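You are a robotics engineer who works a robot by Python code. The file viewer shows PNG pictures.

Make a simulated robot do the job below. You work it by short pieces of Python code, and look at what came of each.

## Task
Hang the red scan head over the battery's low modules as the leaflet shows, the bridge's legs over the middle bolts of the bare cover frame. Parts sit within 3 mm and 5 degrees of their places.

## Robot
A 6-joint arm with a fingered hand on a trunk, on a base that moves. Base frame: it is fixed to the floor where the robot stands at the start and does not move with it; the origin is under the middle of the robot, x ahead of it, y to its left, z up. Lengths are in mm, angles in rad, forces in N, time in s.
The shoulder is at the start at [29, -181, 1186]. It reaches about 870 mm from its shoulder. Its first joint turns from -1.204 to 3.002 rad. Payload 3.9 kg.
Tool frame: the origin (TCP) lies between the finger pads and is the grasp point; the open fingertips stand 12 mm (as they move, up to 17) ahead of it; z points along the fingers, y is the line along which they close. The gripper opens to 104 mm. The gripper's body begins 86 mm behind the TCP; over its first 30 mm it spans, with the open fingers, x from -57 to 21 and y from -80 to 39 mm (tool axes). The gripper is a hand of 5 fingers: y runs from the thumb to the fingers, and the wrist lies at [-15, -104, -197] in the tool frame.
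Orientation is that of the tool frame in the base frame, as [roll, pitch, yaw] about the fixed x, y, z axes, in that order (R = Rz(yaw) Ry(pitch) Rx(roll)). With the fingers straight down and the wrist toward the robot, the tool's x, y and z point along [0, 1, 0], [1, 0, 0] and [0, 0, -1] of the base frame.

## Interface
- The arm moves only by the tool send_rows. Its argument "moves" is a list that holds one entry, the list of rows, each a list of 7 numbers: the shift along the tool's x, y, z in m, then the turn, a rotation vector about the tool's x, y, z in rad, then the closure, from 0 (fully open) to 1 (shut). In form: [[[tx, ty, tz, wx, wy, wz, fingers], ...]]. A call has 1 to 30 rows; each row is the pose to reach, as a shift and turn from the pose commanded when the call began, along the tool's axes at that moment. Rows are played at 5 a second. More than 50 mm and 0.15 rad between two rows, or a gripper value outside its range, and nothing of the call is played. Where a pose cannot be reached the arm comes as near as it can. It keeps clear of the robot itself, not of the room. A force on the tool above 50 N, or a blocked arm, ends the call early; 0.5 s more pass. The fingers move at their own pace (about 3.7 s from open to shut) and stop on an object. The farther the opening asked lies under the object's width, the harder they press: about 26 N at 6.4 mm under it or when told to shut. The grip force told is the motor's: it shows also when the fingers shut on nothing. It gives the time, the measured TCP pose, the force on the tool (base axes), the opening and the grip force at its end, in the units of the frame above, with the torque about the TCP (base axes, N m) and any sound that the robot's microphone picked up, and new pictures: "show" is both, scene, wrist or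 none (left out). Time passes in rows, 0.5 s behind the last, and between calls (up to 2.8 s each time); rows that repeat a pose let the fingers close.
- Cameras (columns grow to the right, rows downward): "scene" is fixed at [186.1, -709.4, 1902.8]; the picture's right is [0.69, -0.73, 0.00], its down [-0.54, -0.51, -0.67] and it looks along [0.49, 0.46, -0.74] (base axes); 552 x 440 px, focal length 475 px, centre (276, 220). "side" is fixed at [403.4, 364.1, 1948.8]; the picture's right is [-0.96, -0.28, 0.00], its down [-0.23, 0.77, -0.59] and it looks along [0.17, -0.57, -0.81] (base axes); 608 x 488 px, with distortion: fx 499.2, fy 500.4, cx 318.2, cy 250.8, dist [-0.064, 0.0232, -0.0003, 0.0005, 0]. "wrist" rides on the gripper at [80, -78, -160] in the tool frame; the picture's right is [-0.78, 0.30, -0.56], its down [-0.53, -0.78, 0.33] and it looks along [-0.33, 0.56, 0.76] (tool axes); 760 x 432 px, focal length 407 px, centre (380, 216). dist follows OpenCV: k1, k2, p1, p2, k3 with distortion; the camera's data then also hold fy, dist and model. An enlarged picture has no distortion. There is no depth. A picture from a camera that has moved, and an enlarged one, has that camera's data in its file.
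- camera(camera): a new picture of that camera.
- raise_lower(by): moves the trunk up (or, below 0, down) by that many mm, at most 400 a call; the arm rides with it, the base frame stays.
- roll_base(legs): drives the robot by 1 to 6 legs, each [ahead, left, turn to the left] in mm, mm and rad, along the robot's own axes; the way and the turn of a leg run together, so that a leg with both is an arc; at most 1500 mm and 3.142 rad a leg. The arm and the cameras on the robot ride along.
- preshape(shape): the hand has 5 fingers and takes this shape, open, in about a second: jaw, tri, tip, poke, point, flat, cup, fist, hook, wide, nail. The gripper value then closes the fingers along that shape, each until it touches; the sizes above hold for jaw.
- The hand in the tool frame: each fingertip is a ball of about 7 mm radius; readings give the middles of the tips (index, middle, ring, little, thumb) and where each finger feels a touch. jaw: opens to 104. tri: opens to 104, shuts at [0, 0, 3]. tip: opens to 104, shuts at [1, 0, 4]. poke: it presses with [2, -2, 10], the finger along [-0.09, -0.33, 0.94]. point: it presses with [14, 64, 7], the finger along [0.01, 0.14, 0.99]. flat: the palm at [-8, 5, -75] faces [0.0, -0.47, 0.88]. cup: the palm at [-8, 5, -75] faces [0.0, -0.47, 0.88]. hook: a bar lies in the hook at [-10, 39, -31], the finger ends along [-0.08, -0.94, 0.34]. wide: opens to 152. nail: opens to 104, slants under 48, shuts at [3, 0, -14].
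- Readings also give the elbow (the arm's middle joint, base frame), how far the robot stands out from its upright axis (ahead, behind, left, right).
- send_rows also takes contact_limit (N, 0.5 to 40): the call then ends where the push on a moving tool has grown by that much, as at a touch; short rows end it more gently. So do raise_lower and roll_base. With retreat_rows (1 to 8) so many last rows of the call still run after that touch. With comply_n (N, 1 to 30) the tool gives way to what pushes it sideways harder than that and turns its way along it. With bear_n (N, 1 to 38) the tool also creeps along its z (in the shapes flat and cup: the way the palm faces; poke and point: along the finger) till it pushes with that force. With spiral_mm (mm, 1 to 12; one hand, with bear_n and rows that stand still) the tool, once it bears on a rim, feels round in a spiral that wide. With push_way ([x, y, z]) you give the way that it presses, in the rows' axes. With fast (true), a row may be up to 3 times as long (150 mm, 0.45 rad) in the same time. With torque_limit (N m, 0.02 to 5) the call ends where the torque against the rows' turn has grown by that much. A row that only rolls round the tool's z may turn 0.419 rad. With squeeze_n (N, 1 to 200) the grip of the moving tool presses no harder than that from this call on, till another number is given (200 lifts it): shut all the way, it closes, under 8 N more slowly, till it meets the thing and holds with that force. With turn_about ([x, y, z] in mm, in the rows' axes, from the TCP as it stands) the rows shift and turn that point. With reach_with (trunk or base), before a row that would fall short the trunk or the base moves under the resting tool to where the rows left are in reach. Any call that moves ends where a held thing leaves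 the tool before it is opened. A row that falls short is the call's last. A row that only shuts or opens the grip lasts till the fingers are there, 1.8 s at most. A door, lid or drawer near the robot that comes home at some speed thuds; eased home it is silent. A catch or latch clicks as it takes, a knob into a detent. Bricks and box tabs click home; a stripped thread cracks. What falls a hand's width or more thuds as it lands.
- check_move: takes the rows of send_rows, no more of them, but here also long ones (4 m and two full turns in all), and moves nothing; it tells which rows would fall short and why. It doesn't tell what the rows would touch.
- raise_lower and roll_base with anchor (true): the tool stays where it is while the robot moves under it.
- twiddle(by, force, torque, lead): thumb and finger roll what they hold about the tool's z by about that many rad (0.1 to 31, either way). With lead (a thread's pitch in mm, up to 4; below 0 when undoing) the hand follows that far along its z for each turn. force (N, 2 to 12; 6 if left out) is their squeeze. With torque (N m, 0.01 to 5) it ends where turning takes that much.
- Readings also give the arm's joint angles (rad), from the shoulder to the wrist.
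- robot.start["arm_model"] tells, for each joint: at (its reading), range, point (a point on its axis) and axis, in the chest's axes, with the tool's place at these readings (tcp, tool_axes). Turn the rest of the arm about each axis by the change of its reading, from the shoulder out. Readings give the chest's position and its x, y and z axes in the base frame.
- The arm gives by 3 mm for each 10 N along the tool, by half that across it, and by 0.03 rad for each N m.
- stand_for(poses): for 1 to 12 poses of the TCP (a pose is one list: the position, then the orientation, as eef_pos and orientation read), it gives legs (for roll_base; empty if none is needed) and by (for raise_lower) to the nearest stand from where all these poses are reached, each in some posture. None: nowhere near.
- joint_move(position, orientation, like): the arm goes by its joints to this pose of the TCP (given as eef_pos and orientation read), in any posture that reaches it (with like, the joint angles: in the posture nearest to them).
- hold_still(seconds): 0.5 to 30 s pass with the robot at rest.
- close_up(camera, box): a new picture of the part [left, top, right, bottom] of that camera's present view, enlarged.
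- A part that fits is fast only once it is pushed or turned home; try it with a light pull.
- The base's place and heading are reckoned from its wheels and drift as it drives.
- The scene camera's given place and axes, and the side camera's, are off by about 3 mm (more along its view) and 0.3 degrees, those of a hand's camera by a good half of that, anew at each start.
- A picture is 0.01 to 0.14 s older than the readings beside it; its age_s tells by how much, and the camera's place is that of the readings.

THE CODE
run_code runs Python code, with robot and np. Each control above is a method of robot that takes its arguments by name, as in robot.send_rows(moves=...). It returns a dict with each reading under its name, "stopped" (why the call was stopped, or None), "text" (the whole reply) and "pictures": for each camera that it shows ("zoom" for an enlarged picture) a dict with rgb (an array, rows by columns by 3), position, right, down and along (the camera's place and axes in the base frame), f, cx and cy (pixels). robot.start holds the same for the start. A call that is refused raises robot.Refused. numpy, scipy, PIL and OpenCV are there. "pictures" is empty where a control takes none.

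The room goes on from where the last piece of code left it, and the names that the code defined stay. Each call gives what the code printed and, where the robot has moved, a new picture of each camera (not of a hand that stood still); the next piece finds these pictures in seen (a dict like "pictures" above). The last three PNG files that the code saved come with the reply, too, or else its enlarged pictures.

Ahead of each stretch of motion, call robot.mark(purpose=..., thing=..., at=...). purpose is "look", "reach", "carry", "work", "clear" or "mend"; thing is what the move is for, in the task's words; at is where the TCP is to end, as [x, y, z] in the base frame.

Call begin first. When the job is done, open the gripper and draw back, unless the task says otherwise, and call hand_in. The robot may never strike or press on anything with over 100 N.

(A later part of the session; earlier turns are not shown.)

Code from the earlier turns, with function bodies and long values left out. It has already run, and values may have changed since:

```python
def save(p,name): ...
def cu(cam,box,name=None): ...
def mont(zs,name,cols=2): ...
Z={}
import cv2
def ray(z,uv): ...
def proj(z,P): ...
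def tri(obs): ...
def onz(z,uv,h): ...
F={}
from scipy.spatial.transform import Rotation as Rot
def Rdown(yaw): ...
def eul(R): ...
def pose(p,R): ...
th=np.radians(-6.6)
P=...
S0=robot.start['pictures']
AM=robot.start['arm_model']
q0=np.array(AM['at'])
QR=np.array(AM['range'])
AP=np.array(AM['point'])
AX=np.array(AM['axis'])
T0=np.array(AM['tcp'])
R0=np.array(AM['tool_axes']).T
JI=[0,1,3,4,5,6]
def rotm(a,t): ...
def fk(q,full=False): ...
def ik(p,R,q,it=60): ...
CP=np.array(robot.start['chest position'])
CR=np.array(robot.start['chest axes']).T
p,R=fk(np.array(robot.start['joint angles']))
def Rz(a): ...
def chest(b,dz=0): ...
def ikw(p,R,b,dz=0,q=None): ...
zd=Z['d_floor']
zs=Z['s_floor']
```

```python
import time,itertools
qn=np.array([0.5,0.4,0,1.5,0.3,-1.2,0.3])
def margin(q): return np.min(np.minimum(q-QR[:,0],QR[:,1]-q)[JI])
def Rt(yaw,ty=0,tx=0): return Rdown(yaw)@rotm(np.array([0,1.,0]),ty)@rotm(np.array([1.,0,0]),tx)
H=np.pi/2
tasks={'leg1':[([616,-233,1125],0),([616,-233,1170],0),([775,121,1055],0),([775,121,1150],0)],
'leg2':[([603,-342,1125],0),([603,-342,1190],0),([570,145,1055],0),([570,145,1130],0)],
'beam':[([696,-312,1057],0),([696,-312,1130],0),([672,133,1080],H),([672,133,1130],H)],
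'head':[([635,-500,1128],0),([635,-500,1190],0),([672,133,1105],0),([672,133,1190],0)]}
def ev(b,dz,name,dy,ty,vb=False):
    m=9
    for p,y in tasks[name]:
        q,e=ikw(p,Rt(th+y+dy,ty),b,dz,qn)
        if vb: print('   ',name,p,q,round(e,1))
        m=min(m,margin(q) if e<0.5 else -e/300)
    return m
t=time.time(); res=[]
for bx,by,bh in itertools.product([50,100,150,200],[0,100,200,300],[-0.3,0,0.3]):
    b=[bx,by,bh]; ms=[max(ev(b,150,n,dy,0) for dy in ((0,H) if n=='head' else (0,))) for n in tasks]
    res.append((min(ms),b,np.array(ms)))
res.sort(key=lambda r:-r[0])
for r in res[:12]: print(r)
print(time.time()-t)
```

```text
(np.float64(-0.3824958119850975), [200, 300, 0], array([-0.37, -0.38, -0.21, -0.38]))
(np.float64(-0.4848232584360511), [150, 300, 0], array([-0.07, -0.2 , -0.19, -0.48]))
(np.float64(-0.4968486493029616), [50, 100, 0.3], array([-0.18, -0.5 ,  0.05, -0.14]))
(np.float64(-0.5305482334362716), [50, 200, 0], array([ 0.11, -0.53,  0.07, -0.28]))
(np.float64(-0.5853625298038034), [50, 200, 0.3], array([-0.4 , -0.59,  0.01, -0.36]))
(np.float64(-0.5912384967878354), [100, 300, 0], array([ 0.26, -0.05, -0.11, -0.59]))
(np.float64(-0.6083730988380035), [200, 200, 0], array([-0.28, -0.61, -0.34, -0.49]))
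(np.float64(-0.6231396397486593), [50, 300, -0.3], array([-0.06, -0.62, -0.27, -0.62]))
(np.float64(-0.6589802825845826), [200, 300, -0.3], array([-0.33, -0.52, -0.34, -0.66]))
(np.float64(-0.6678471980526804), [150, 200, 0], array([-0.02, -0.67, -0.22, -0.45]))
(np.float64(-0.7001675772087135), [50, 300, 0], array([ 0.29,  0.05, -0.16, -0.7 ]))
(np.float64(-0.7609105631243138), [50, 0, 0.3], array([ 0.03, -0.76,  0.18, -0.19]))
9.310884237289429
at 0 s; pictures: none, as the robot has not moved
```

```python
def rmap(yaw,z,dz=150,ty=0):
    print('yaw',round(np.degrees(yaw)),'z',z,'ty',ty)
    ys=list(range(200,-801,-50))
    print('     ',' '.join('%4d'%y for y in ys))
    for x in range(750,299,-50):
        s=[]
        for y in ys:
            q,e=ikw([x,y,z],Rt(yaw,ty),[0,0,0],dz,qn)
            s.append('%4.1f'%margin(q) if e<0.5 else '   .')
        print('%5d'%x,' '.join(s))
for yaw in (0,0.8,H): 
    rmap(yaw,1080); rmap(yaw,1170)
```

```text
yaw 0 z 1080 ty 0
       200  150  100   50    0  -50 -100 -150 -200 -250 -300 -350 -400 -450 -500 -550 -600 -650 -700 -750 -800
  750    .    .    .    .    .  0.1  0.2  0.3  0.4  0.4  0.4    .    .    .    .    .    .    .    .    .    .
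  700    .    .    .    .    .  0.1  0.1  0.2  0.3  0.4  0.5  0.6  0.7  0.4    .    .    .    .    .    .    .
  650    .    .    .    .    .    .  0.1  0.2  0.3  0.5  0.5  0.5  0.6  0.6  0.7    .    .    .    .    .    .
  600    .    .    .    .    .    .  0.0  0.2  0.3  0.3  0.4  0.4  0.5  0.5  0.6  0.6  0.5    .    .    .    .
  550    .    .    .    .    .    .    .  0.1  0.2  0.2  0.3  0.3  0.4  0.5  0.6  0.6  0.7  0.5    .    .    .
  500    .    .    .    .    .    .    .  0.0  0.2  0.1  0.2  0.3  0.5  0.6  0.7  0.8  0.7  0.7    .    .    .
  450    .    .    .    .    .    .    .    .  0.1  0.1  0.2  0.3    .    .    .    .    .  0.9  0.7    .    .
  400    .    .    .    .    .    .    .    .  0.0  0.0  0.0    .    .    .    .    .    .    .  1.0  0.5    .
  350    .    .    .    .    .    .    .    .    .    .    .    .    .    .    .    .    .    .    .  0.9    .
  300    .    .    .    .    .    .    .    .    .    .    .    .    .    .    .    .    .    .    .    .    .
yaw 0 z 1170 ty 0
       200  150  100   50    0  -50 -100 -150 -200 -250 -300 -350 -400 -450 -500 -550 -600 -650 -700 -750 -800
  750    .    .    .    .    .  0.1  0.2  0.3  0.4  0.4  0.4    .    .    .    .    .    .    .    .    .    .
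  700    .    .    .    .    .  0.1  0.1  0.2  0.3  0.4  0.5  0.5  0.6  0.5    .    .    .    .    .    .    .
  650    .    .    .    .    .    .  0.1  0.2  0.3  0.3  0.3  0.3  0.4  0.5  0.5    .    .    .    .    .    .
  600    .    .    .    .    .    .  0.0  0.2  0.1  0.1  0.2  0.2  0.3  0.3  0.4  0.5  0.5    .    .    .    .
  550    .    .    .    .    .    .    .  0.1  0.0  0.0  0.1  0.1  0.2  0.3  0.4  0.4  0.5  0.5    .    .    .
  500    .    .    .    .    .    .    .    .    .    .    .  0.1  0.3  0.4  0.5  0.5  0.5  0.5    .    .    .
  450    .    .    .    .    .    .    .    .    .    .    .  0.2    .    .    .    .    .  0.7  0.5    .    .
  400    .    .    .    .    .    .    .    .    .    .    .    .    .    .    .    .    .    .    .  0.5    .
  350    .    .    .    .    .    .    .    .    .    .    .    .    .    .    .    .    .    .    .  0.8    .
  300    .    .    .    .    .    .    .    .    .    .    .    .    .    .    .    .    .    .    .    .    .
yaw 46 z 1080 ty 0
       200  150  100   50    0  -50 -100 -150 -200 -250 -300 -350 -400 -450 -500 -550 -600 -650 -700 -750 -800
  750    .    .    .    .    .    .    .    .    .    .    .    .    .    .    .    .    .    .    .    .    .
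  700    .    .    .  0.1  0.1  0.2  0.3  0.4  0.5  0.6    .    .    .    .    .    .    .    .    .    .    .
  650    .    .    .    .  0.1  0.2  0.3  0.3  0.3  0.3  0.4  0.4  0.5    .    .    .    .    .    .    .    .
  600    .    .    .    .  0.0  0.1  0.2  0.2  0.2  0.2  0.3  0.3  0.3  0.3    .    .    .    .    .    .    .
  550    .    .    .    .    .  0.1  0.1  0.1  0.1  0.2  0.2  0.3  0.3  0.3  0.3    .    .    .    .    .    .
  500    .    .    .    .    .    .  0.0  0.0  0.1  0.2  0.3  0.4  0.4  0.4  0.4  0.3    .    .    .    .    .
  450    .    .    .    .    .    .    .    .  0.1  0.3  0.4  0.5  0.6  0.7  0.6  0.4  0.3    .    .    .    .
  400    .    .    .    .    .    .    .    .  0.1  0.1    .    .    .    .    .  0.5  0.5  0.2    .    .    .
  350    .    .    .    .    .    .    .    .    .    .    .    .    .    .    .    .    .  0.5    .    .    .
  300    .    .    .    .    .    .    .    .    .    .    .    .    .    .    .    .    .    .  0.2    .    .
yaw 46 z 1170 ty 0
       200  150  100   50    0  -50 -100 -150 -200 -250 -300 -350 -400 -450 -500 -550 -600 -650 -700 -750 -800
  750    .    .    .    .    .    .    .    .    .    .    .    .    .    .    .    .    .    .    .    .    .
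  700    .    .    .  0.1  0.1  0.2  0.3  0.4  0.4  0.4    .    .    .    .    .    .    .    .    .    .    .
  650    .    .    .    .  0.1  0.2  0.2  0.2  0.2  0.2  0.2  0.2  0.3    .    .    .    .    .    .    .    .
  600    .    .    .    .  0.0  0.1  0.1  0.0  0.1  0.1  0.1  0.1  0.2  0.2    .    .    .    .    .    .    .
  550    .    .    .    .    .    .    .    .    .  0.0  0.1  0.1  0.1  0.1  0.1    .    .    .    .    .    .
  500    .    .    .    .    .    .    .    .    .  0.0  0.1  0.2  0.2  0.2  0.2  0.1    .    .    .    .    .
  450    .    .    .    .    .    .    .    .    .  0.1  0.3  0.5  0.6  0.5  0.4  0.3  0.1    .    .    .    .
  400    .    .    .    .    .    .    .    .  0.0  0.1    .    .    .    .    .    .  0.3  0.1    .    .    .
  350    .    .    .    .    .    .    .    .    .    .    .    .    .    .    .    .    .  0.1    .    .    .
  300    .    .    .    .    .    .    .    .    .    .    .    .    .    .    .    .    .    .  0.0    .    .
yaw 90 z 1080 ty 0
       200  150  100   50    0  -50 -100 -150 -200 -250 -300 -350 -400 -450 -500 -550 -600 -650 -700 -750 -800
  750    .    .    .    .    .    .    .    .    .    .    .    .    .    .    .    .    .    .    .    .    .
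  700    .    .    .    .    .    .    .    .    .    .    .    .    .    .    .    .    .    .    .    .    .
  650    .    .    .    .    .  0.3  0.3    .    .    .    .    .    .    .    .    .    .    .    .    .    .
  600    .    .    .  0.1  0.1  0.1  0.0  0.0    .    .  0.0    .    .    .    .    .    .    .    .    .    .
  550    .    .    .    .    .    .    .    .    .    .    .    .    .    .    .    .    .    .    .    .    .
  500    .    .    .    .    .    .    .    .    .    .    .    .    .    .    .    .    .    .    .    .    .
  450    .    .    .    .    .    .    .    .    .    .    .    .    .    .    .    .    .    .    .    .    .
  400    .    .    .    .    .    .    .    .    .  0.1  0.2  0.2  0.2  0.1    .    .    .    .    .    .    .
  350    .    .    .    .    .    .    .    .  0.1  0.3  0.4  0.5  0.7  0.5  0.3  0.1    .    .    .    .    .
  300    .    .    .    .    .    .    .    .  0.0    .    .    .    .    .    .    .  0.1    .    .    .    .
yaw 90 z 1170 ty 0
       200  150  100   50    0  -50 -100 -150 -200 -250 -300 -350 -400 -450 -500 -550 -600 -650 -700 -750 -800
  750    .    .    .    .    .    .    .    .    .    .    .    .    .    .    .    .    .    .    .    .    .
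  700    .    .    .    .    .    .    .    .    .    .    .    .    .    .    .    .    .    .    .    .    .
  650    .    .    .    .  0.2  0.2  0.2  0.2    .    .    .    .    .    .    .    .    .    .    .    .    .
  600    .    .    .  0.1    .    .    .    .    .    .    .    .    .    .    .    .    .    .    .    .    .
  550    .    .    .    .    .    .    .    .    .    .    .    .    .    .    .    .    .    .    .    .    .
  500    .    .    .    .    .    .    .    .    .    .    .    .    .    .    .    .    .    .    .    .    .
  450    .    .    .    .    .    .    .    .    .    .    .    .    .    .    .    .    .    .    .    .    .
  400    .    .    .    .    .    .    .    .    .  0.0  0.1  0.1  0.0    .    .    .    .    .    .    .    .
  350    .    .    .    .    .    .    .    .  0.1  0.3  0.4  0.5    .  0.4  0.1    .    .    .    .    .    .
  300    .    .    .    .    .    .    .    .  0.0    .    .    .    .    .    .    .  0.3    .    .    .    .
at 0 s; pictures: none, as the robot has not moved
```

```python
def brot(a,t):
    K=np.zeros((len(t),3,3)); K[:,0,1]=-a[:,2];K[:,0,2]=a[:,1];K[:,1,0]=a[:,2];K[:,1,2]=-a[:,0];K[:,2,0]=-a[:,1];K[:,2,1]=a[:,0]
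    return np.eye(3)+np.sin(t)[:,None,None]*K+(1-np.cos(t))[:,None,None]*(K@K)
AXn=AX/np.maximum(np.linalg.norm(AX,axis=1),1e-9)[:,None]
def bfk(Q):
    N=len(Q); R=np.tile(np.eye(3),(N,1,1)); t=np.zeros((N,3)); pts=[];axs=[]
    for i in JI:
        p=R@AP[i]+t; a=R@AXn[i]; pts.append(p); axs.append(a)
        Ri=brot(a,Q[:,i]-q0[i]); R=Ri@R; t=(Ri@(t-p)[...,None])[...,0]+p
    return R@T0+t,R@R0,np.stack(pts,1),np.stack(axs,1)
def bik(p,R,Q,it=30):
    Q=Q.copy()
    for k in range(it+1):
        pp,RR,pts,axs=bfk(Q)
        E=R@RR.transpose(0,2,1); w=0.5*np.stack([E[:,2,1]-E[:,1,2],E[:,0,2]-E[:,2,0],E[:,1,0]-E[:,0,1]],1)
        s=np.linalg.norm(w,axis=1); c=(np.trace(E,axis1=1,axis2=2)-1)/2; w=w*(np.arctan2(s,c)/np.maximum(s,1e-9))[:,None]
        e=np.concatenate([p-pp,200*w],1)
        if k==it: break
        J=np.concatenate([np.cross(axs,pp[:,None]-pts),200*axs],2).transpose(0,2,1)
        dq=(J.transpose(0,2,1)@np.linalg.solve(J@J.transpose(0,2,1)+25*np.eye(6),e[...,None]))[...,0]
        m=np.abs(dq).max(1); dq*=np.minimum(1,0.4/np.maximum(m,1e-9))[:,None]
        Q[:,JI]+=dq; Q=np.clip(Q,QR[:,0],QR[:,1])
    return Q,np.linalg.norm(e,axis=1)
def bscore(B,p,R):
    N=len(B); Rb=brot(np.tile([0,0,1.],(N,1)),B[:,2]); cp=Rb@(CP-np.array([2.9,0.8,0]))+B[:,[0,1,3]]; cr=Rb@CR
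    crT=cr.transpose(0,2,1)
    Q,e=bik((crT@(np.array(p,float)-cp)[...,None])[...,0],crT@R,np.tile(qn,(N,1)),20)
    lo=QR[:,0].copy(); lo[3]=0.6
    m=np.minimum(Q-lo,QR[:,1]-Q)[:,JI].min(1)
    return np.where(e<0.5,m,-e/300-0.3)
B=np.array(list(itertools.product(np.arange(0,226,25),np.arange(-100,376,25),np.arange(-0.3,0.71,0.1),[140])))
print(len(B)); t=time.time()
pts={'l1':[[616,-233,1125],[616,-233,1160]],'l2':[[603,-342,1125],[603,-342,1160]],'A':[[570,145,1055],[570,145,1120]],'B':[[775,121,1055],[775,121,1120]],
 'bm':[[696,-312,1057],[696,-312,1120]],'C':[[672,133,1080],[672,133,1125]],'hd':[[635,-500,1128],[635,-500,1185]],'D':[[672,133,1105],[672,133,1185]]}
SC={}
for k,ys in dict(l1=[0],l2=[0],A=[0],B=[0],bm=[0],C=[H,-H],hd=[0,H,-H],D=[0,H,-H]).items():
    for y in ys: SC[k,round(y,1)]=np.min([bscore(B,p,Rt(th+y)) for p in pts[k]],0)
print(time.time()-t)
def best(keys,n=4):
    s=np.min([SC[k] for k in keys],0); print(keys)
    for i in np.argsort(-s)[:n]: print('   ',B[i],np.array([SC[k][i] for k in keys]))
L=[('l1',0),('l2',0),('A',0),('B',0)]
best(L); best([('bm',0),('C',1.6)]); best([('bm',0),('C',-1.6)])
for y in (0,1.6,-1.6): best([('hd',y),('D',y)])
best([('bm',0),('C',1.6),('hd',0),('D',0)])
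best(L+[('bm',0),('C',1.6)])
best(L+[('bm',0),('C',1.6),('hd',0),('D',0)])
```

```text
2200
3.0685958862304688
[('l1', 0), ('l2', 0), ('A', 0), ('B', 0)]
    [ 25.  275.    0.1 140. ] [0.44 0.33 0.13 0.2 ]
    [  0.  250.    0.2 140. ] [0.5  0.44 0.13 0.11]
    [ 25.  225.    0.2 140. ] [0.58 0.75 0.1  0.32]
    [  0.  275.    0.2 140. ] [0.53 0.24 0.1  0.14]
[('bm', 0), ('C', 1.6)]
    [  25.  -100.     0.5  140. ] [0.37 0.33]
    [  0.  -50.    0.5 140. ] [0.51 0.31]
    [ 25.  -50.    0.4 140. ] [0.37 0.3 ]
    [ 25.  -75.    0.5 140. ] [0.49 0.29]
[('bm', 0), ('C', -1.6)]
    [ 25.  225.    0.1 140. ] [-0.08 -0.29]
    [ 25.   75.    0.4 140. ] [ 0.79 -0.31]
    [ 25.  175.    0.2 140. ] [ 0.45 -0.31]
    [ 50. 250.   0. 140.] [-0.31 -0.08]
[('hd', 0), ('D', 0)]
    [  0.  100.    0.4 140. ] [0.31 0.21]
    [ 25.  125.    0.3 140. ] [0.17 0.18]
    [ 25.  100.    0.3 140. ] [0.42 0.12]
    [  0.   75.    0.3 140. ] [0.37 0.12]
[('hd', 1.6), ('D', 1.6)]
    [  75.  -100.     0.4  140. ] [0.3  0.16]
    [ 75.  -75.    0.4 140. ] [0.18 0.11]
    [ 75.  -50.    0.4 140. ] [0.03 0.06]
    [100.  -75.    0.3 140. ] [0.02 0.04]
[('hd', -1.6), ('D', -1.6)]
    [ 50.  100.    0.2 140. ] [ 0.07 -0.32]
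    [  0.   50.    0.5 140. ] [ 0.15 -0.35]
    [  0.   75.    0.4 140. ] [-0.05 -0.36]
    [ 50.  150.    0.1 140. ] [-0.37 -0.34]
[('bm', 0), ('C', 1.6), ('hd', 0), ('D', 0)]
    [  0.  100.    0.4 140. ] [0.67 0.14 0.31 0.21]
    [  0.   75.    0.3 140. ] [0.52 0.22 0.37 0.12]
    [ 25.  100.    0.3 140. ] [0.56 0.1  0.42 0.12]
    [ 25.  125.    0.3 140. ] [0.59 0.08 0.17 0.18]
[('l1', 0), ('l2', 0), ('A', 0), ('B', 0), ('bm', 0), ('C', 1.6)]
    [ 25.  225.    0.2 140. ] [0.58 0.75 0.1  0.32 0.17 0.04]
    [  0.  200.    0.2 140. ] [0.43 0.58 0.07 0.03 0.03 0.14]
    [ 25.  200.    0.2 140. ] [0.52 0.84 0.02 0.28 0.33 0.05]
    [  0.  175.    0.2 140. ] [ 0.38  0.57  0.   -0.04  0.22  0.16]
[('l1', 0), ('l2', 0), ('A', 0), ('B', 0), ('bm', 0), ('C', 1.6), ('hd', 0), ('D', 0)]
    [  0.   75.    0.3 140. ] [ 0.28 -0.5  -0.51 -0.21  0.52  0.22  0.37  0.12]
    [  0.  150.    0.2 140. ] [ 0.33  0.56 -0.41 -0.14  0.35  0.18 -0.52  0.15]
    [  0.  100.    0.3 140. ] [ 0.38 -0.52 -0.41 -0.06  0.55  0.18 -0.35  0.16]
    [ 25.  150.    0.2 140. ] [ 0.37  0.82 -0.52  0.17  0.55  0.09 -0.41  0.11]
at 0 s; pictures: none, as the robot has not moved
```

```python
B=np.array(list(itertools.product(np.arange(-40,81,20),np.arange(80,281,20),np.arange(0.1,0.56,0.05),[0,70,150])))
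print(len(B)); t=time.time()
SC={}
TY=[-0.4,-0.2,0,0.2,0.4]
for k,ys in dict(l1=[0],l2=[0],A=[0],B=[0],bm=[0],C=[H],hd=[0],D=[0]).items():
    for ty in TY: SC[k,ty]=np.min([bscore(B,p,Rt(th+ys[0],ty)) for p in pts[k]],0)
print(time.time()-t)
def pair(a,b,T): 
    s=np.array([np.minimum(SC[a,ty],SC[b,ty]) for ty in T]); return s.max(0),np.array(T)[s.argmax(0)]
for T in ([0],[-0.2,0,0.2],TY):
  for asg in ((('l1','B'),('l2','A')),(('l1','A'),('l2','B'))):
    rs=[pair(a,b,T) for a,b in asg+(('hd','D'),)]+[pair('bm','C',[0])]
    s=np.min([r[0] for r in rs],0); print(T,asg)
    for i in np.argsort(-s)[:3]: print('   ',B[i],np.array([r[0][i] for r in rs]),np.array([r[1][i] for r in rs]))
```

```text
2310
9.863975286483765
[0] (('l1', 'B'), ('l2', 'A'))
    [-20.  100.    0.3 150. ] [-0.34 -0.32 -0.3   0.18] [0 0 0 0]
    [-40.    80.     0.35 150.  ] [-0.37 -0.32 -0.19 -0.08] [0 0 0 0]
    [-40.    80.     0.35  70.  ] [-0.38  0.05 -0.39 -0.1 ] [0 0 0 0]
[0] (('l1', 'A'), ('l2', 'B'))
    [-20.  100.    0.3 150. ] [-0.32 -0.34 -0.3   0.18] [0 0 0 0]
    [-40.    80.     0.35 150.  ] [ 0.05 -0.37 -0.19 -0.08] [0 0 0 0]
    [-40.    80.     0.35  70.  ] [ 0.05 -0.38 -0.39 -0.1 ] [0 0 0 0]
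[-0.2, 0, 0.2] (('l1', 'B'), ('l2', 'A'))
    [-20.    80.     0.35   0.  ] [-0.15  0.01  0.14  0.09] [ 0.2  0.  -0.2  0. ]
    [ 20.  160.    0.2 150. ] [ 0.29  0.   -0.16  0.11] [ 0.2  0.2 -0.2  0. ]
    [-20.   120.     0.25 150.  ] [-0.23  0.04 -0.12  0.09] [ 0.2  0.2 -0.2  0. ]
[-0.2, 0, 0.2] (('l1', 'A'), ('l2', 'B'))
    [  0.   140.     0.25 150.  ] [ 0.05 -0.05 -0.05  0.18] [ 0.2  0.  -0.2  0. ]
    [ 20.  160.    0.2 150. ] [ 0.    0.29 -0.16  0.11] [ 0.2  0.2 -0.2  0. ]
    [-20.   120.     0.25 150.  ] [ 0.04 -0.23 -0.12  0.09] [ 0.2  0.2 -0.2  0. ]
[-0.4, -0.2, 0, 0.2, 0.4] (('l1', 'B'), ('l2', 'A'))
    [-20.  140.    0.3 150. ] [0.18 0.26 0.12 0.22] [ 0.4  0.4 -0.4  0. ]
    [  0.   160.     0.25 150.  ] [0.31 0.22 0.09 0.16] [ 0.4  0.4 -0.4  0. ]
    [  0.   140.     0.25 150.  ] [0.28 0.15 0.08 0.18] [ 0.4  0.4 -0.4  0. ]
[-0.4, -0.2, 0, 0.2, 0.4] (('l1', 'A'), ('l2', 'B'))
    [-20.  140.    0.3 150. ] [0.26 0.18 0.12 0.22] [ 0.4  0.4 -0.4  0. ]
    [  0.   160.     0.25 150.  ] [0.22 0.31 0.09 0.16] [ 0.4  0.4 -0.4  0. ]
    [  0.   140.     0.25 150.  ] [0.15 0.28 0.08 0.18] [ 0.4  0.4 -0.4  0. ]
at 0 s; pictures: none, as the robot has not moved
```

```python
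from scipy.ndimage import map_coordinates, gaussian_filter
def box_edges(c,h,r=0.,skip=()):
    c=np.array(c,float);h=np.array(h,float);E=[];I=np.eye(3)
    for a in range(3):
        b,d=[i for i in range(3) if i!=a]
        for sb in (-1,1):
            for sd in (-1,1):
                n1=sb*I[b];n2=sd*I[d]
                if 'bot' in skip and (n1[2]<0 or n2[2]<0): continue
                if 'top' in skip and (n1[2]>0 or n2[2]>0): continue
                m=c+n1*(h[b]-r)+n2*(h[d]-r)
                E.append((m-I[a]*(h[a]-r),m+I[a]*(h[a]-r),n1,n2,r))
    return E
def poly_edges(pl,z0,z1,bot=True):
    E=[];n=len(pl)
    for i in range(n):
        a=np.array(pl[i],float);b=np.array(pl[(i+1)%n],float);t=(b-a)/np.linalg.norm(b-a);nn=np.array([t[1],-t[0],0])
        E.append((np.r_[a,z1],np.r_[b,z1],nn,np.array([0,0,1.]),0.))
        if bot: E.append((np.r_[a,z0],np.r_[b,z0],nn,np.array([0,0,-1.]),0.))
    return E
def rect(cx,cy,hx,hy,hole=False):
    p=[(cx-hx,cy-hy),(cx+hx,cy-hy),(cx+hx,cy+hy),(cx-hx,cy+hy)]
    return p[::-1] if hole else p
def m_leg(d):
    fx,fy,fh,px,py,ph,tx,ty,tH,r=d
    bx=[((0,0,fh/2),(fx/2,fy/2,fh/2)),((0,0,(fh+ph)/2),(px/2,py/2,(ph-fh)/2)),((0,0,ph+tH/2),(tx/2,ty/2,tH/2))]
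    return box_edges(*bx[0])+box_edges(*bx[1],r,('bot',))+box_edges(*bx[2],r,('bot',)),bx
def m_beam(d):
    L,w,ml,mw,wl,ww,sp,sl,sw,t=d   # long axis = x, z=0 top
    pl=[(-L/2,-w/2),(-ml/2,-w/2),(-ml/2,-mw/2),(ml/2,-mw/2),(ml/2,-w/2),(L/2,-w/2),(L/2,w/2),(ml/2,w/2),(ml/2,mw/2),(-ml/2,mw/2),(-ml/2,w/2),(-L/2,w/2)]
    E=poly_edges(pl,-t,0)+poly_edges(rect(0,0,wl/2,ww/2,1),-t,0)+poly_edges(rect(sp/2,0,sl/2,sw/2,1),-t,0)+poly_edges(rect(-sp/2,0,sl/2,sw/2,1),-t,0)
    bx=[]
    def ad(x0,x1,y0,y1): bx.append((((x0+x1)/2,(y0+y1)/2,-t/2),(abs(x1-x0)/2,abs(y1-y0)/2,t/2)))
    for s in (-1,1):
        ad(-ml/2,ml/2,s*ww/2,s*mw/2); ad(s*wl/2,s*ml/2,-mw/2,mw/2); ad(s*wl/2,s*(sp-sl)/2,-w/2,w/2); ad(s*(sp+sl)/2,s*L/2,-w/2,w/2)
        for u in (-1,1): ad(s*ml/2,s*L/2,u*sw/2,u*w/2)
    return E,bx
def m_head(d):
    bx_,by,bh,fx,fy,ft,kx,ky,kh,r,rk,rf=d  # z=0 flange underside
    bx=[((0,0,-bh/2),(bx_/2,by/2,bh/2)),((0,0,ft/2),(fx/2,fy/2,ft/2)),((0,0,ft+kh/2),(kx/2,ky/2,kh/2))]
    return box_edges(*bx[0],r,('top',))+box_edges(*bx[1],rf)+box_edges(*bx[2],rk,('bot',)),bx
def m_bolt(d):
    R=d[0]/np.sqrt(3); pl=[(R*np.cos(k*np.pi/3),R*np.sin(k*np.pi/3)) for k in range(6)]
    return poly_edges(pl,-5,0,False),[]
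MOD=dict(leg=m_leg,beam=m_beam,head=m_head,bolt=m_bolt)
X={}; SG={}; MU={}
def setp(k,v,s=None,mu=None):
    X[k]=np.array(v,float); MU[k]=np.array(v if mu is None else mu,float); SG[k]=np.array(s,float)*np.ones(len(X[k]))
setp('d_leg',[32,60,16,24,44,108,12,26,12,2],[3]*9+[0.3]); setp('d_beam',[244,44,111,77,84,56,207,16,30,8],5)
setp('d_head',[80,52,60,96,68,5,50,40,34,2,3,1.0],[5]*9+[.3]*3); setp('d_bolt',[11],2)
def oR(p): return Rot.from_rotvec([p[3],p[4],0]).as_matrix()@Rz(p[5])
OT={}
def seto(k,typ,p,yaw,tilt=0.0005,rx=0,ry=0):
    OT[k]=typ; setp(k,list(p)+[rx,ry,yaw],[20,20,20,tilt,tilt,0.3])
seto('l1','leg',[616,-232.6,1038.4],th); seto('l2','leg',[603.7,-341.6,1037.4],th); seto('bm','beam',[696.2,-312.2,1061.5],th-H); seto('hd','head',[635,-500.2,1103.5],th)
d3=np.radians(0.3)
setp('c_scene',np.zeros(6),[3,3,4.5,d3,d3,d3]); setp('c_side',np.zeros(6),[3,3,4.5,d3,d3,d3]); setp('c_wrist',np.zeros(6),[1.7,1.7,2.5,d3*.57,d3*.57,d3*.57])
setp('base0',np.zeros(6),[.01,.01,.01,1e-5,1e-5,1e-5])
def baseT(k):  # reckoned -> world
    b=X[k]; R=Rot.from_rotvec(b[3:]).as_matrix(); c=np.array([650,-50,1050.]); return R,c+b[:3]-R@c
def cam(z):
    R=np.stack([z['right'],z['down'],z['along']],1); U,_,V=np.linalg.svd(R); R=U@V
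    c=X['c_'+z['cam']]; p=z['position']+R@c[:3]; R=R@Rot.from_rotvec(c[3:]).as_matrix()
    if z['cam']=='wrist':
        if z.get('nz'): c=X[z['nz']]; p=p+R@c[:3]; R=R@Rot.from_rotvec(c[3:]).as_matrix()
        Rb,tb=baseT(z['base']); p=Rb@p+tb; R=Rb@R
    return dict(position=p,right=R[:,0],down=R[:,1],along=R[:,2],f=z['f'],cx=z['cx']-0.5,cy=z['cy']-0.5)
for k in Z: Z[k]['cam']='scene' if k[0]=='s' else 'side'
_ec={}
def edges(typ):
    key=(typ,X['d_'+typ].tobytes())
    if key not in _ec:
        if len(_ec)>500: _ec.clear()
        E,bx=MOD[typ](X['d_'+typ]); _ec[key]=([np.array([e[i] for e in E]) for i in range(5)],bx)
    return _ec[key]
def epts(o,c,ei,ts):
    (A,Bb,N1,N2,r),_=edges(OT[o]); R=oR(X[o]); t=X[o][:3]; cl=R.T@(c['position']-t)
    D=(Bb-A)[ei]; P=A[ei]+D*ts[:,None]; D=D/np.linalg.norm(D,axis=1)[:,None]
    m=np.cross(D,P-cl); m/=np.linalg.norm(m,axis=1)[:,None]; m*=np.sign((m*(N1+N2)[ei]).sum(1))[:,None]
    P=P+m*r[ei][:,None]
    return P@R.T+t, D@R.T
def occl(P,c,objs):
    hid=np.zeros(len(P),bool)
    for o in objs:
        R=oR(X[o]);t=X[o][:3]; Pl=(P-t)@R; cl=R.T@(c['position']-t); d=cl-Pl; d[np.abs(d)<1e-9]=1e-9
        for cc,h in edges(OT[o])[1]:
            cc=np.array(cc);h=np.array(h)-0.05
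            t1=(cc-h-Pl)/d;t2=(cc+h-Pl)/d; a=np.maximum(np.minimum(t1,t2).max(1),0); b=np.maximum(t1,t2).min(1); Ln=np.linalg.norm(d,axis=1)
            hid|=(b>a)&((a*Ln>0.02)|((b*Ln>1)&(OT[o]=='beam')))
    return hid
def samples(z,o,occ,step=2.5):
    c=cam(z); (A,Bb,N1,N2,r),_=edges(OT[o]); R=oR(X[o]); cl=R.T@(c['position']-X[o][:3]); ei=[];ts=[]
    for i in range(len(A)):
        v=cl-(A[i]+Bb[i])/2; v/=np.linalg.norm(v); a,b=N1[i]@v,N2[i]@v
        if a<0 and b<0: continue
        if a>0 and b>0 and (r[i]>0 or min(a,b)<0.12): continue
        L=np.linalg.norm(Bb[i]-A[i]); n=max(2,int(L/step)); mg=min(0.33,1.8/L)
        for t in np.linspace(mg,1-mg,n): ei.append(i); ts.append(t)
    ei=np.array(ei);ts=np.array(ts); P,D=epts(o,c,ei,ts); uv=proj(c,P); h,w=z['rgb'].shape[:2]
    ok=~occl(P,c,occ)&(uv[:,0]>6)&(uv[:,1]>6)&(uv[:,0]<w-6)&(uv[:,1]<h-6)
    if 'mask' in z:
        ui=np.clip(uv.round().astype(int),0,[w-1,h-1]); ok&=~z['mask'][ui[:,1],ui[:,0]]
    T=proj(c,P+D)-uv; T/=np.linalg.norm(T,axis=1)[:,None]
    return ei[ok],ts[ok],uv[ok],T[ok],np.median(z['f']/((P-c['position'])@c['along']))
def match(zk,o,occ,rng,thr=1.5):
    z=Z[zk]; ei,ts,uv,T,sc=samples(z,o,occ)
    if len(ei)==0: return None
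    if 'g' not in z: z['g']=gaussian_filter(z['rgb'].astype(float),(0.8,0.8,0))
    Nn=np.stack([-T[:,1],T[:,0]],1); k=max(2.5,rng*sc); s=np.arange(-k-1,k+1.01,0.5); al=np.linspace(-1,1,5)*min(5,1.0*sc)
    pp=uv[:,None,None]+s[None,:,None,None]*Nn[:,None,None]+al[None,None,:,None]*T[:,None,None]
    pr=np.stack([map_coordinates(z['g'][...,ch],[pp[...,1],pp[...,0]],order=1,mode='nearest').mean(2) for ch in range(3)],-1)
    g=np.sqrt(((pr[:,2:]-pr[:,:-2])**2).mean(-1)); s=s[1:-1]
    pk=np.zeros_like(g,bool); pk[:,1:-1]=(g[:,1:-1]>=g[:,2:])&(g[:,1:-1]>=g[:,:-2])
    j=(np.sqrt(g)*pk*np.exp(-0.5*(s/k)**2)).argmax(1); n=np.arange(len(j)); ok=(j>0)&(g[n,j]>thr); j=np.clip(j,1,len(s)-2)
    a,b,c_=g[n,j-1],g[n,j],g[n,j+1]; off=s[j]+0.5*np.clip(0.5*(a-c_)/np.minimum(a-2*b+c_,-1e-6),-1,1)
    if ok.sum()==0: return None
    cnt=np.bincount(ei[ok])[ei[ok]]
    return dict(z=zk,o=o,ei=ei[ok],ts=ts[ok],q=(uv+off[:,None]*Nn)[ok],n=Nn[ok],sc=sc,w=1/np.sqrt(1+cnt/4))
def eres(m,c=None):
    c=c or cam(Z[m['z']]); P,_=epts(m['o'],c,m['ei'],m['ts']); return ((proj(c,P)-m['q'])*m['n']).sum(1)/m['sc']
def solve(M,free,extra=None,sig=0.2):
    sl={};i=0
    for k in free: sl[k]=slice(i,i+len(X[k])); i+=len(X[k])
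    def deps(m):
        z=Z[m['z']]; return {m['o'],'d_'+OT[m['o']],'c_'+z['cam'],z.get('base'),z.get('nz')}
    for it in range(6):
        Hh=np.zeros((i,i));g=np.zeros(i)
        for k in free: Hh[sl[k],sl[k]]+=np.diag(1/SG[k]**2); g[sl[k]]+=(X[k]-MU[k])/SG[k]**2
        terms=[((lambda m=m:eres(m)/sig),deps(m),m['w']) for m in M]+[(f,set(d),None) for f,d in (extra or [])]
        for f,dp,w in terms:
            r=f(); W=(w**2/(1+(r/1.5)**2)) if w is not None else np.ones(len(r)); J=np.zeros((len(r),i))
            for k in free:
                if k in dp:
                    for j in range(len(X[k])):
                        old=X[k][j]; X[k][j]+=1e-5; J[:,sl[k].start+j]=(f()-r)/1e-5; X[k][j]=old
            Hh+=J.T@(J*W[:,None]); g+=J.T@(W*r)
        dx=-np.linalg.solve(Hh,g)
        for k in free: X[k]+=dx[sl[k]]
    sd=np.sqrt(np.diag(np.linalg.inv(Hh)))
    return {k:sd[sl[k]] for k in free}
def fit(pairs,free,occ,rngs=(3,1.5,0.8),old=(),extra=None):
    for rg in rngs:
        M=[m for m in (match(z,o,occ,rg) for z,o in pairs) if m]; sd=solve(M+list(old),free,extra)
    return M,sd
def overlay(zk,objs,occ=None,k=1):
    z=Z[zk]; a=cv2.resize(np.ascontiguousarray(z['rgb']),None,fx=k,fy=k,interpolation=cv2.INTER_CUBIC)
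    for o in objs:
        _,_,uv,_,_=samples(z,o,occ or objs,1.5)
        for u in uv: cv2.circle(a,tuple(int(round(v)) for v in ((u+.5)*k-.5)*16),10,(255,0,255),-1,cv2.LINE_AA,4)
    return dict(rgb=a)
def shot(key,camn,box,base=None,nz=None):
    z=cu(camn,[float(v) for v in box]); z['cam']=camn
    if camn=='wrist':
        z['base']=base; z['nz']=nz
        if nz and nz not in X: setp(nz,np.zeros(6),[.25]*3+[0.001]*3)
    Z[key]=z; return z
shot('w0_head','wrist',[220,0,430,120],'base0','n0'); shot('w0_leg','wrist',[125,0,295,96],'base0','n0')
# coarse camera alignment from the hand-picked points
def fpts():
    r=[]
    for k,o in F.items():
        cs=[(cam(Z[n]),uv) for n,uv in o]; (o1,d1),(o2,d2)=[ray(*c) for c in cs]; n=np.cross(d1,d2); r.append((o1-o2)@n/np.linalg.norm(n)/0.6)
    return np.array(r)
solve([],['c_scene','c_side'],[(fpts,['c_scene','c_side'])]); print(fpts()*0.6)
parts=['l1','l2','bm','hd']
pairs0=[('s_leg1','l1'),('d_leg1','l1'),('s_leg2','l2'),('d_leg2','l2'),('s_beam','bm'),('d_beam','bm'),('s_head','hd'),('d_head','hd')]
M,sd=fit(pairs0,parts+['d_leg','d_beam','d_head'],parts,(4,2.5,1.5,1))
for k in sd: print(k,X[k],sd[k])
mont([overlay(z,[o],parts) for z,o in pairs0[:4]],'a.png'); mont([overlay(z,[o],parts) for z,o in pairs0[4:]],'b.png')
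mont([overlay('w0_head',parts),overlay('w0_leg',parts)],'c.png',1)
```

```text
[ 0.1   0.06  0.14  0.13 -0.75  0.18 -0.56 -0.79 -0.25 -0.22  0.27  0.54  0.38  0.22  0.12 -0.15  0.05  0.14  0.32  0.19  0.41  0.05 -0.16 -1.51  0.59  0.
  0.37 -0.47  0.54]
l1 [ 616.54 -235.57 1035.39   -0.     -0.     -0.11] [0.04 0.05 0.13 0.   0.   0.  ]
l2 [ 604.09 -344.28 1035.61   -0.     -0.     -0.11] [0.05 0.05 0.13 0.   0.   0.  ]
bm [ 697.53 -312.68 1059.97   -0.     -0.     -1.68] [0.04 0.04 0.06 0.   0.   0.  ]
hd [ 635.89 -501.43 1102.04   -0.     -0.     -0.11] [0.05 0.06 0.2  0.   0.   0.  ]
d_leg [ 31.4   59.49  17.45  23.82  43.53 108.86  11.05  23.75  14.73   2.  ] [0.08 0.09 0.14 0.17 0.26 0.18 0.18 0.27 0.18 0.29]
d_beam [240.36  43.78 106.98  77.51  88.94  56.7  208.75  17.68  25.1    9.81] [0.16 0.08 0.14 0.1  0.18 0.1  0.11 0.14 0.09 0.08]
d_head [83.36 52.41 60.27 96.75 65.8   6.06 48.44 39.92 35.07  1.98  3.1   1.02] [0.2  0.27 0.26 0.22 0.23 0.39 0.22 0.29 0.3  0.29 0.3  0.29]
at 0 s; pictures: a.png, b.png, c.png
```

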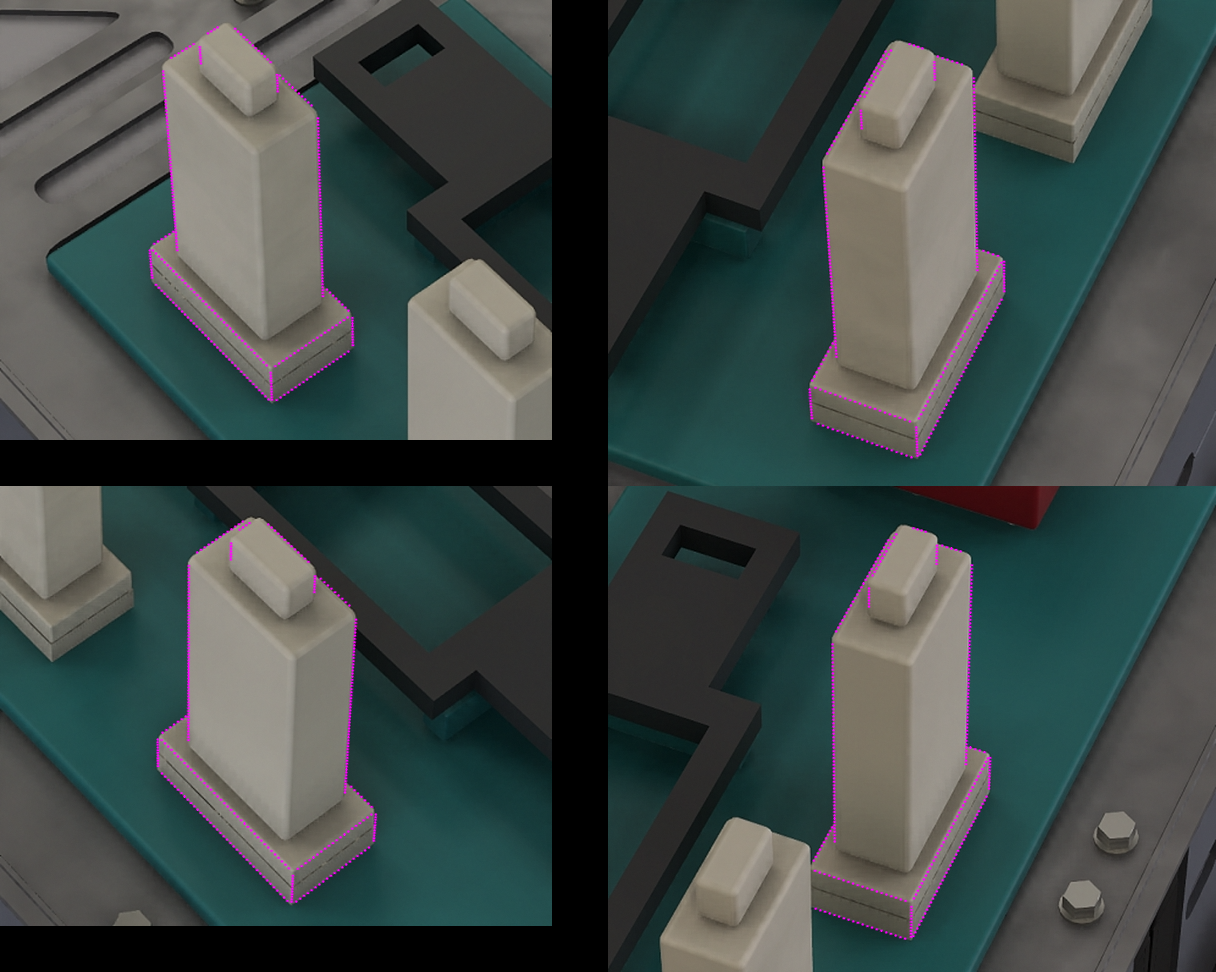

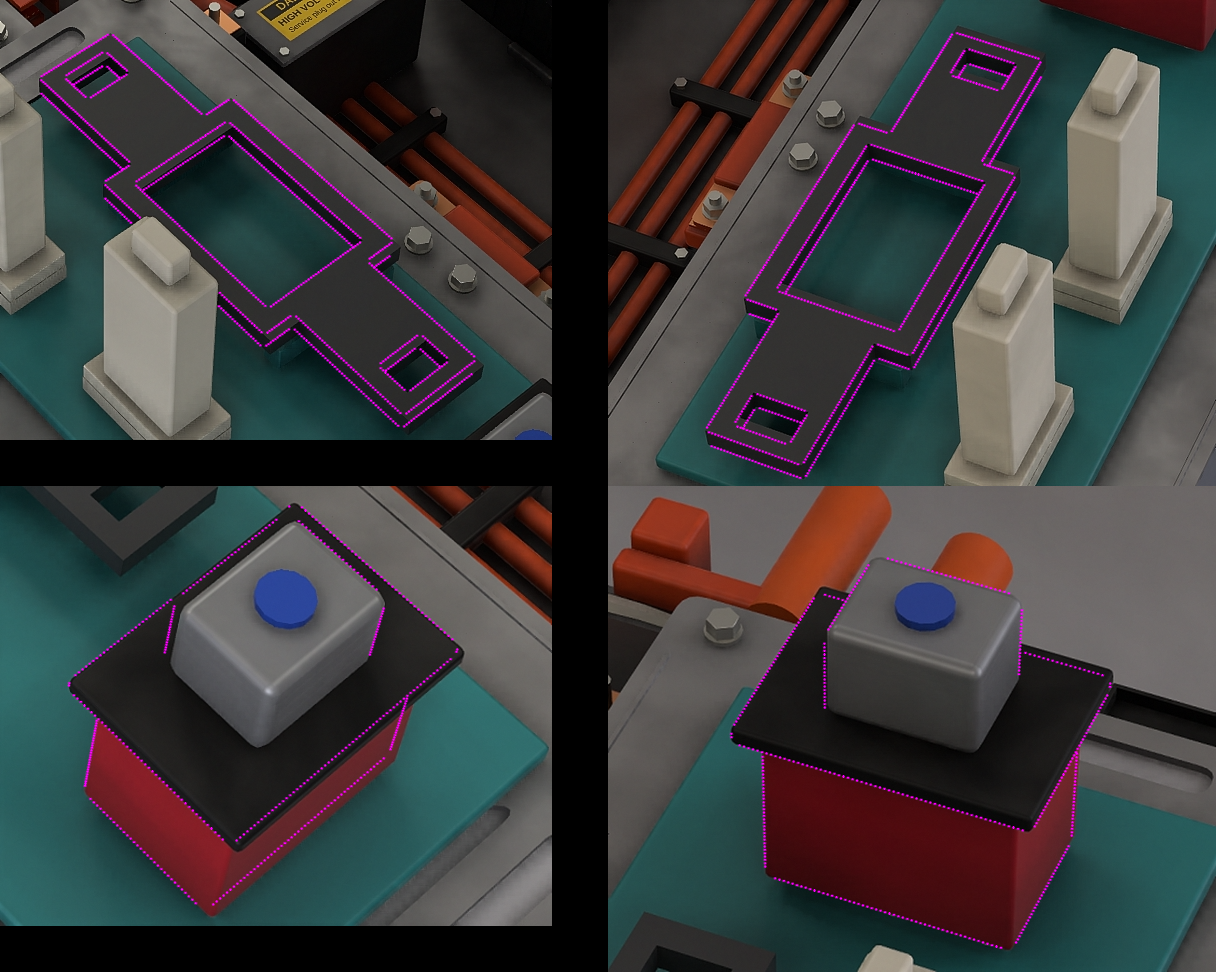

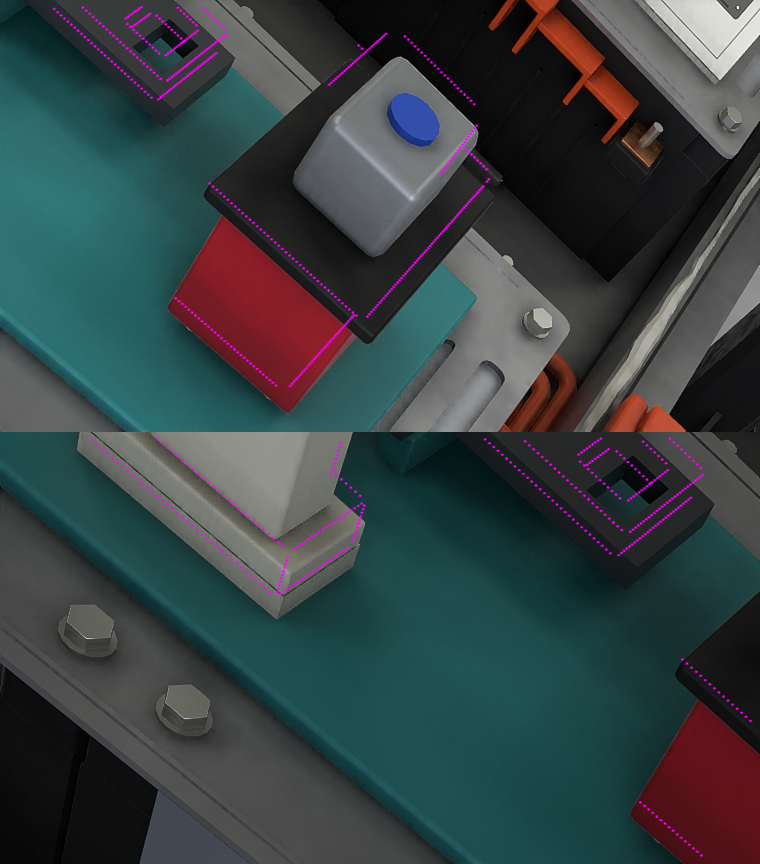

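```python
F['blue'].append(('w0_head',(414,118))); F['beam--'].append(('w0_leg',(626,136))); F['beam+-'].append(('w0_leg',(713,73))); F['l2f--'].append(('w0_leg',(277,186)))
F['u1']=[('s_parts',(160,271)),('d_leg2',(473,408)),('w0_leg',(90,189))]
F['u2']=[('s_parts',(181,294)),('d_leg2',(508,339)),('w0_leg',(185,268))]
F['u3']=[('s_parts',(531,315)),('d_head',(114,133)),('w0_head',(541,318))]
F['u4']=[('s_beam',(419,235)),('d_beam',(195,153))]
F['u5']=[('s_beam',(463,274)),('d_beam',(222,110))]
for k in ['l1t--','l1t-+','l2t--','l2t-+']: F.pop(k)
def ftri(k): return tri([(cam(Z[n]),uv) for n,uv in F[k]])[0]
def fpts():
    r=[]
    for k,o in F.items():
        P=ftri(k)
        for n,uv in o:
            c=cam(Z[n]); r+=list((proj(c,P)-uv)*((P-c['position'])@c['along'])/c['f']/0.5)
    return np.array(r)
cams=['c_scene','c_side','c_wrist']
solve([],cams+['n0'],[(fpts,cams+['n0'])]); print(np.abs(fpts()*.5).max())
for k in cams: print(k,X[k][:3],np.degrees(X[k][3:]))
PF={k:ftri(k) for k in F}
U=np.array([np.cos(th),np.sin(th),0]); V=np.array([-np.sin(th),np.cos(th),0])
for l in ('l1','l2'): seto(l,'leg',(PF[l+'f--']+PF[l+'f-+'])/2+15.7*U,th)
seto('bm','beam',np.mean([PF[k] for k in PF if k[:3] in('bea','mid','win')],0),th-H)
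seto('hd','head',np.mean([PF[k] for k in PF if k[:2]=='fl'],0)-[0,0,5.5],th)
setp('d_beam',[243,44,111,77.5,84,56,207,16,28,10],5); setp('d_head',[80,52,60,96,68,6,48,36,34,2,3,1.5],[5]*9+[.3]*3)
M,sd=fit(pairs0,parts+['d_leg','d_beam','d_head'],parts,(2,1.5,1))
for k in sd: print(k,X[k],sd[k])
mont([overlay(z,[o],parts) for z,o in pairs0[4:]],'b.png')
mont([overlay('w0_head',parts),overlay('w0_leg',parts)],'c.png',1)
for k in PF:
    if k[0] in 'bu' and len(k)<4: print(k,PF[k])
```

```text
1.6682710992908412
c_scene [1.02 2.54 2.56] [-0.26  0.04  0.09]
c_side [-0.44 -0.15 -0.94] [-0.    0.01 -0.09]
c_wrist [ 0.04 -0.37 -1.52] [ 0.07  0.06 -0.  ]
l1 [ 616.1  -236.39 1030.39   -0.     -0.     -0.12] [0.04 0.05 0.13 0.   0.   0.  ]
l2 [ 603.44 -345.35 1030.56    0.     -0.     -0.11] [0.04 0.05 0.13 0.   0.   0.  ]
bm [ 696.91 -316.   1054.87   -0.     -0.     -1.69] [0.03 0.02 0.04 0.   0.   0.  ]
hd [ 634.95 -504.46 1096.89   -0.      0.     -0.11] [0.05 0.04 0.19 0.   0.   0.  ]
d_leg [ 31.56  59.61  17.5   23.85  43.67 109.3   11.69  23.05  15.23   2.03] [0.07 0.09 0.14 0.16 0.24 0.17 0.19 0.27 0.17 0.29]
d_beam [245.08  43.85 111.66  77.66  84.76  56.8  209.18  13.46  25.14   9.88] [0.11 0.07 0.09 0.1  0.11 0.1  0.08 0.09 0.09 0.07]
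d_head [81.07 49.61 63.73 97.01 69.16  6.72 48.99 36.98 34.47  2.07  2.94  1.54] [0.29 0.46 0.34 0.19 0.2  0.33 0.2  0.22 0.24 0.3  0.29 0.28]
bA1 [571.57 157.31 964.63]
bA2 [568.45 129.48 964.91]
bB1 [778.59 133.04 965.31]
bB2 [775.58 105.42 965.44]
u1 [ 548.58 -344.45 1029.91]
u2 [ 545.12 -372.15 1029.85]
u3 [ 729.16 -596.69 1030.66]
u4 [ 755.37 -368.12 1029.9 ]
u5 [ 752.19 -395.95 1029.79]
at 0 s; pictures: b.png, c.png
```

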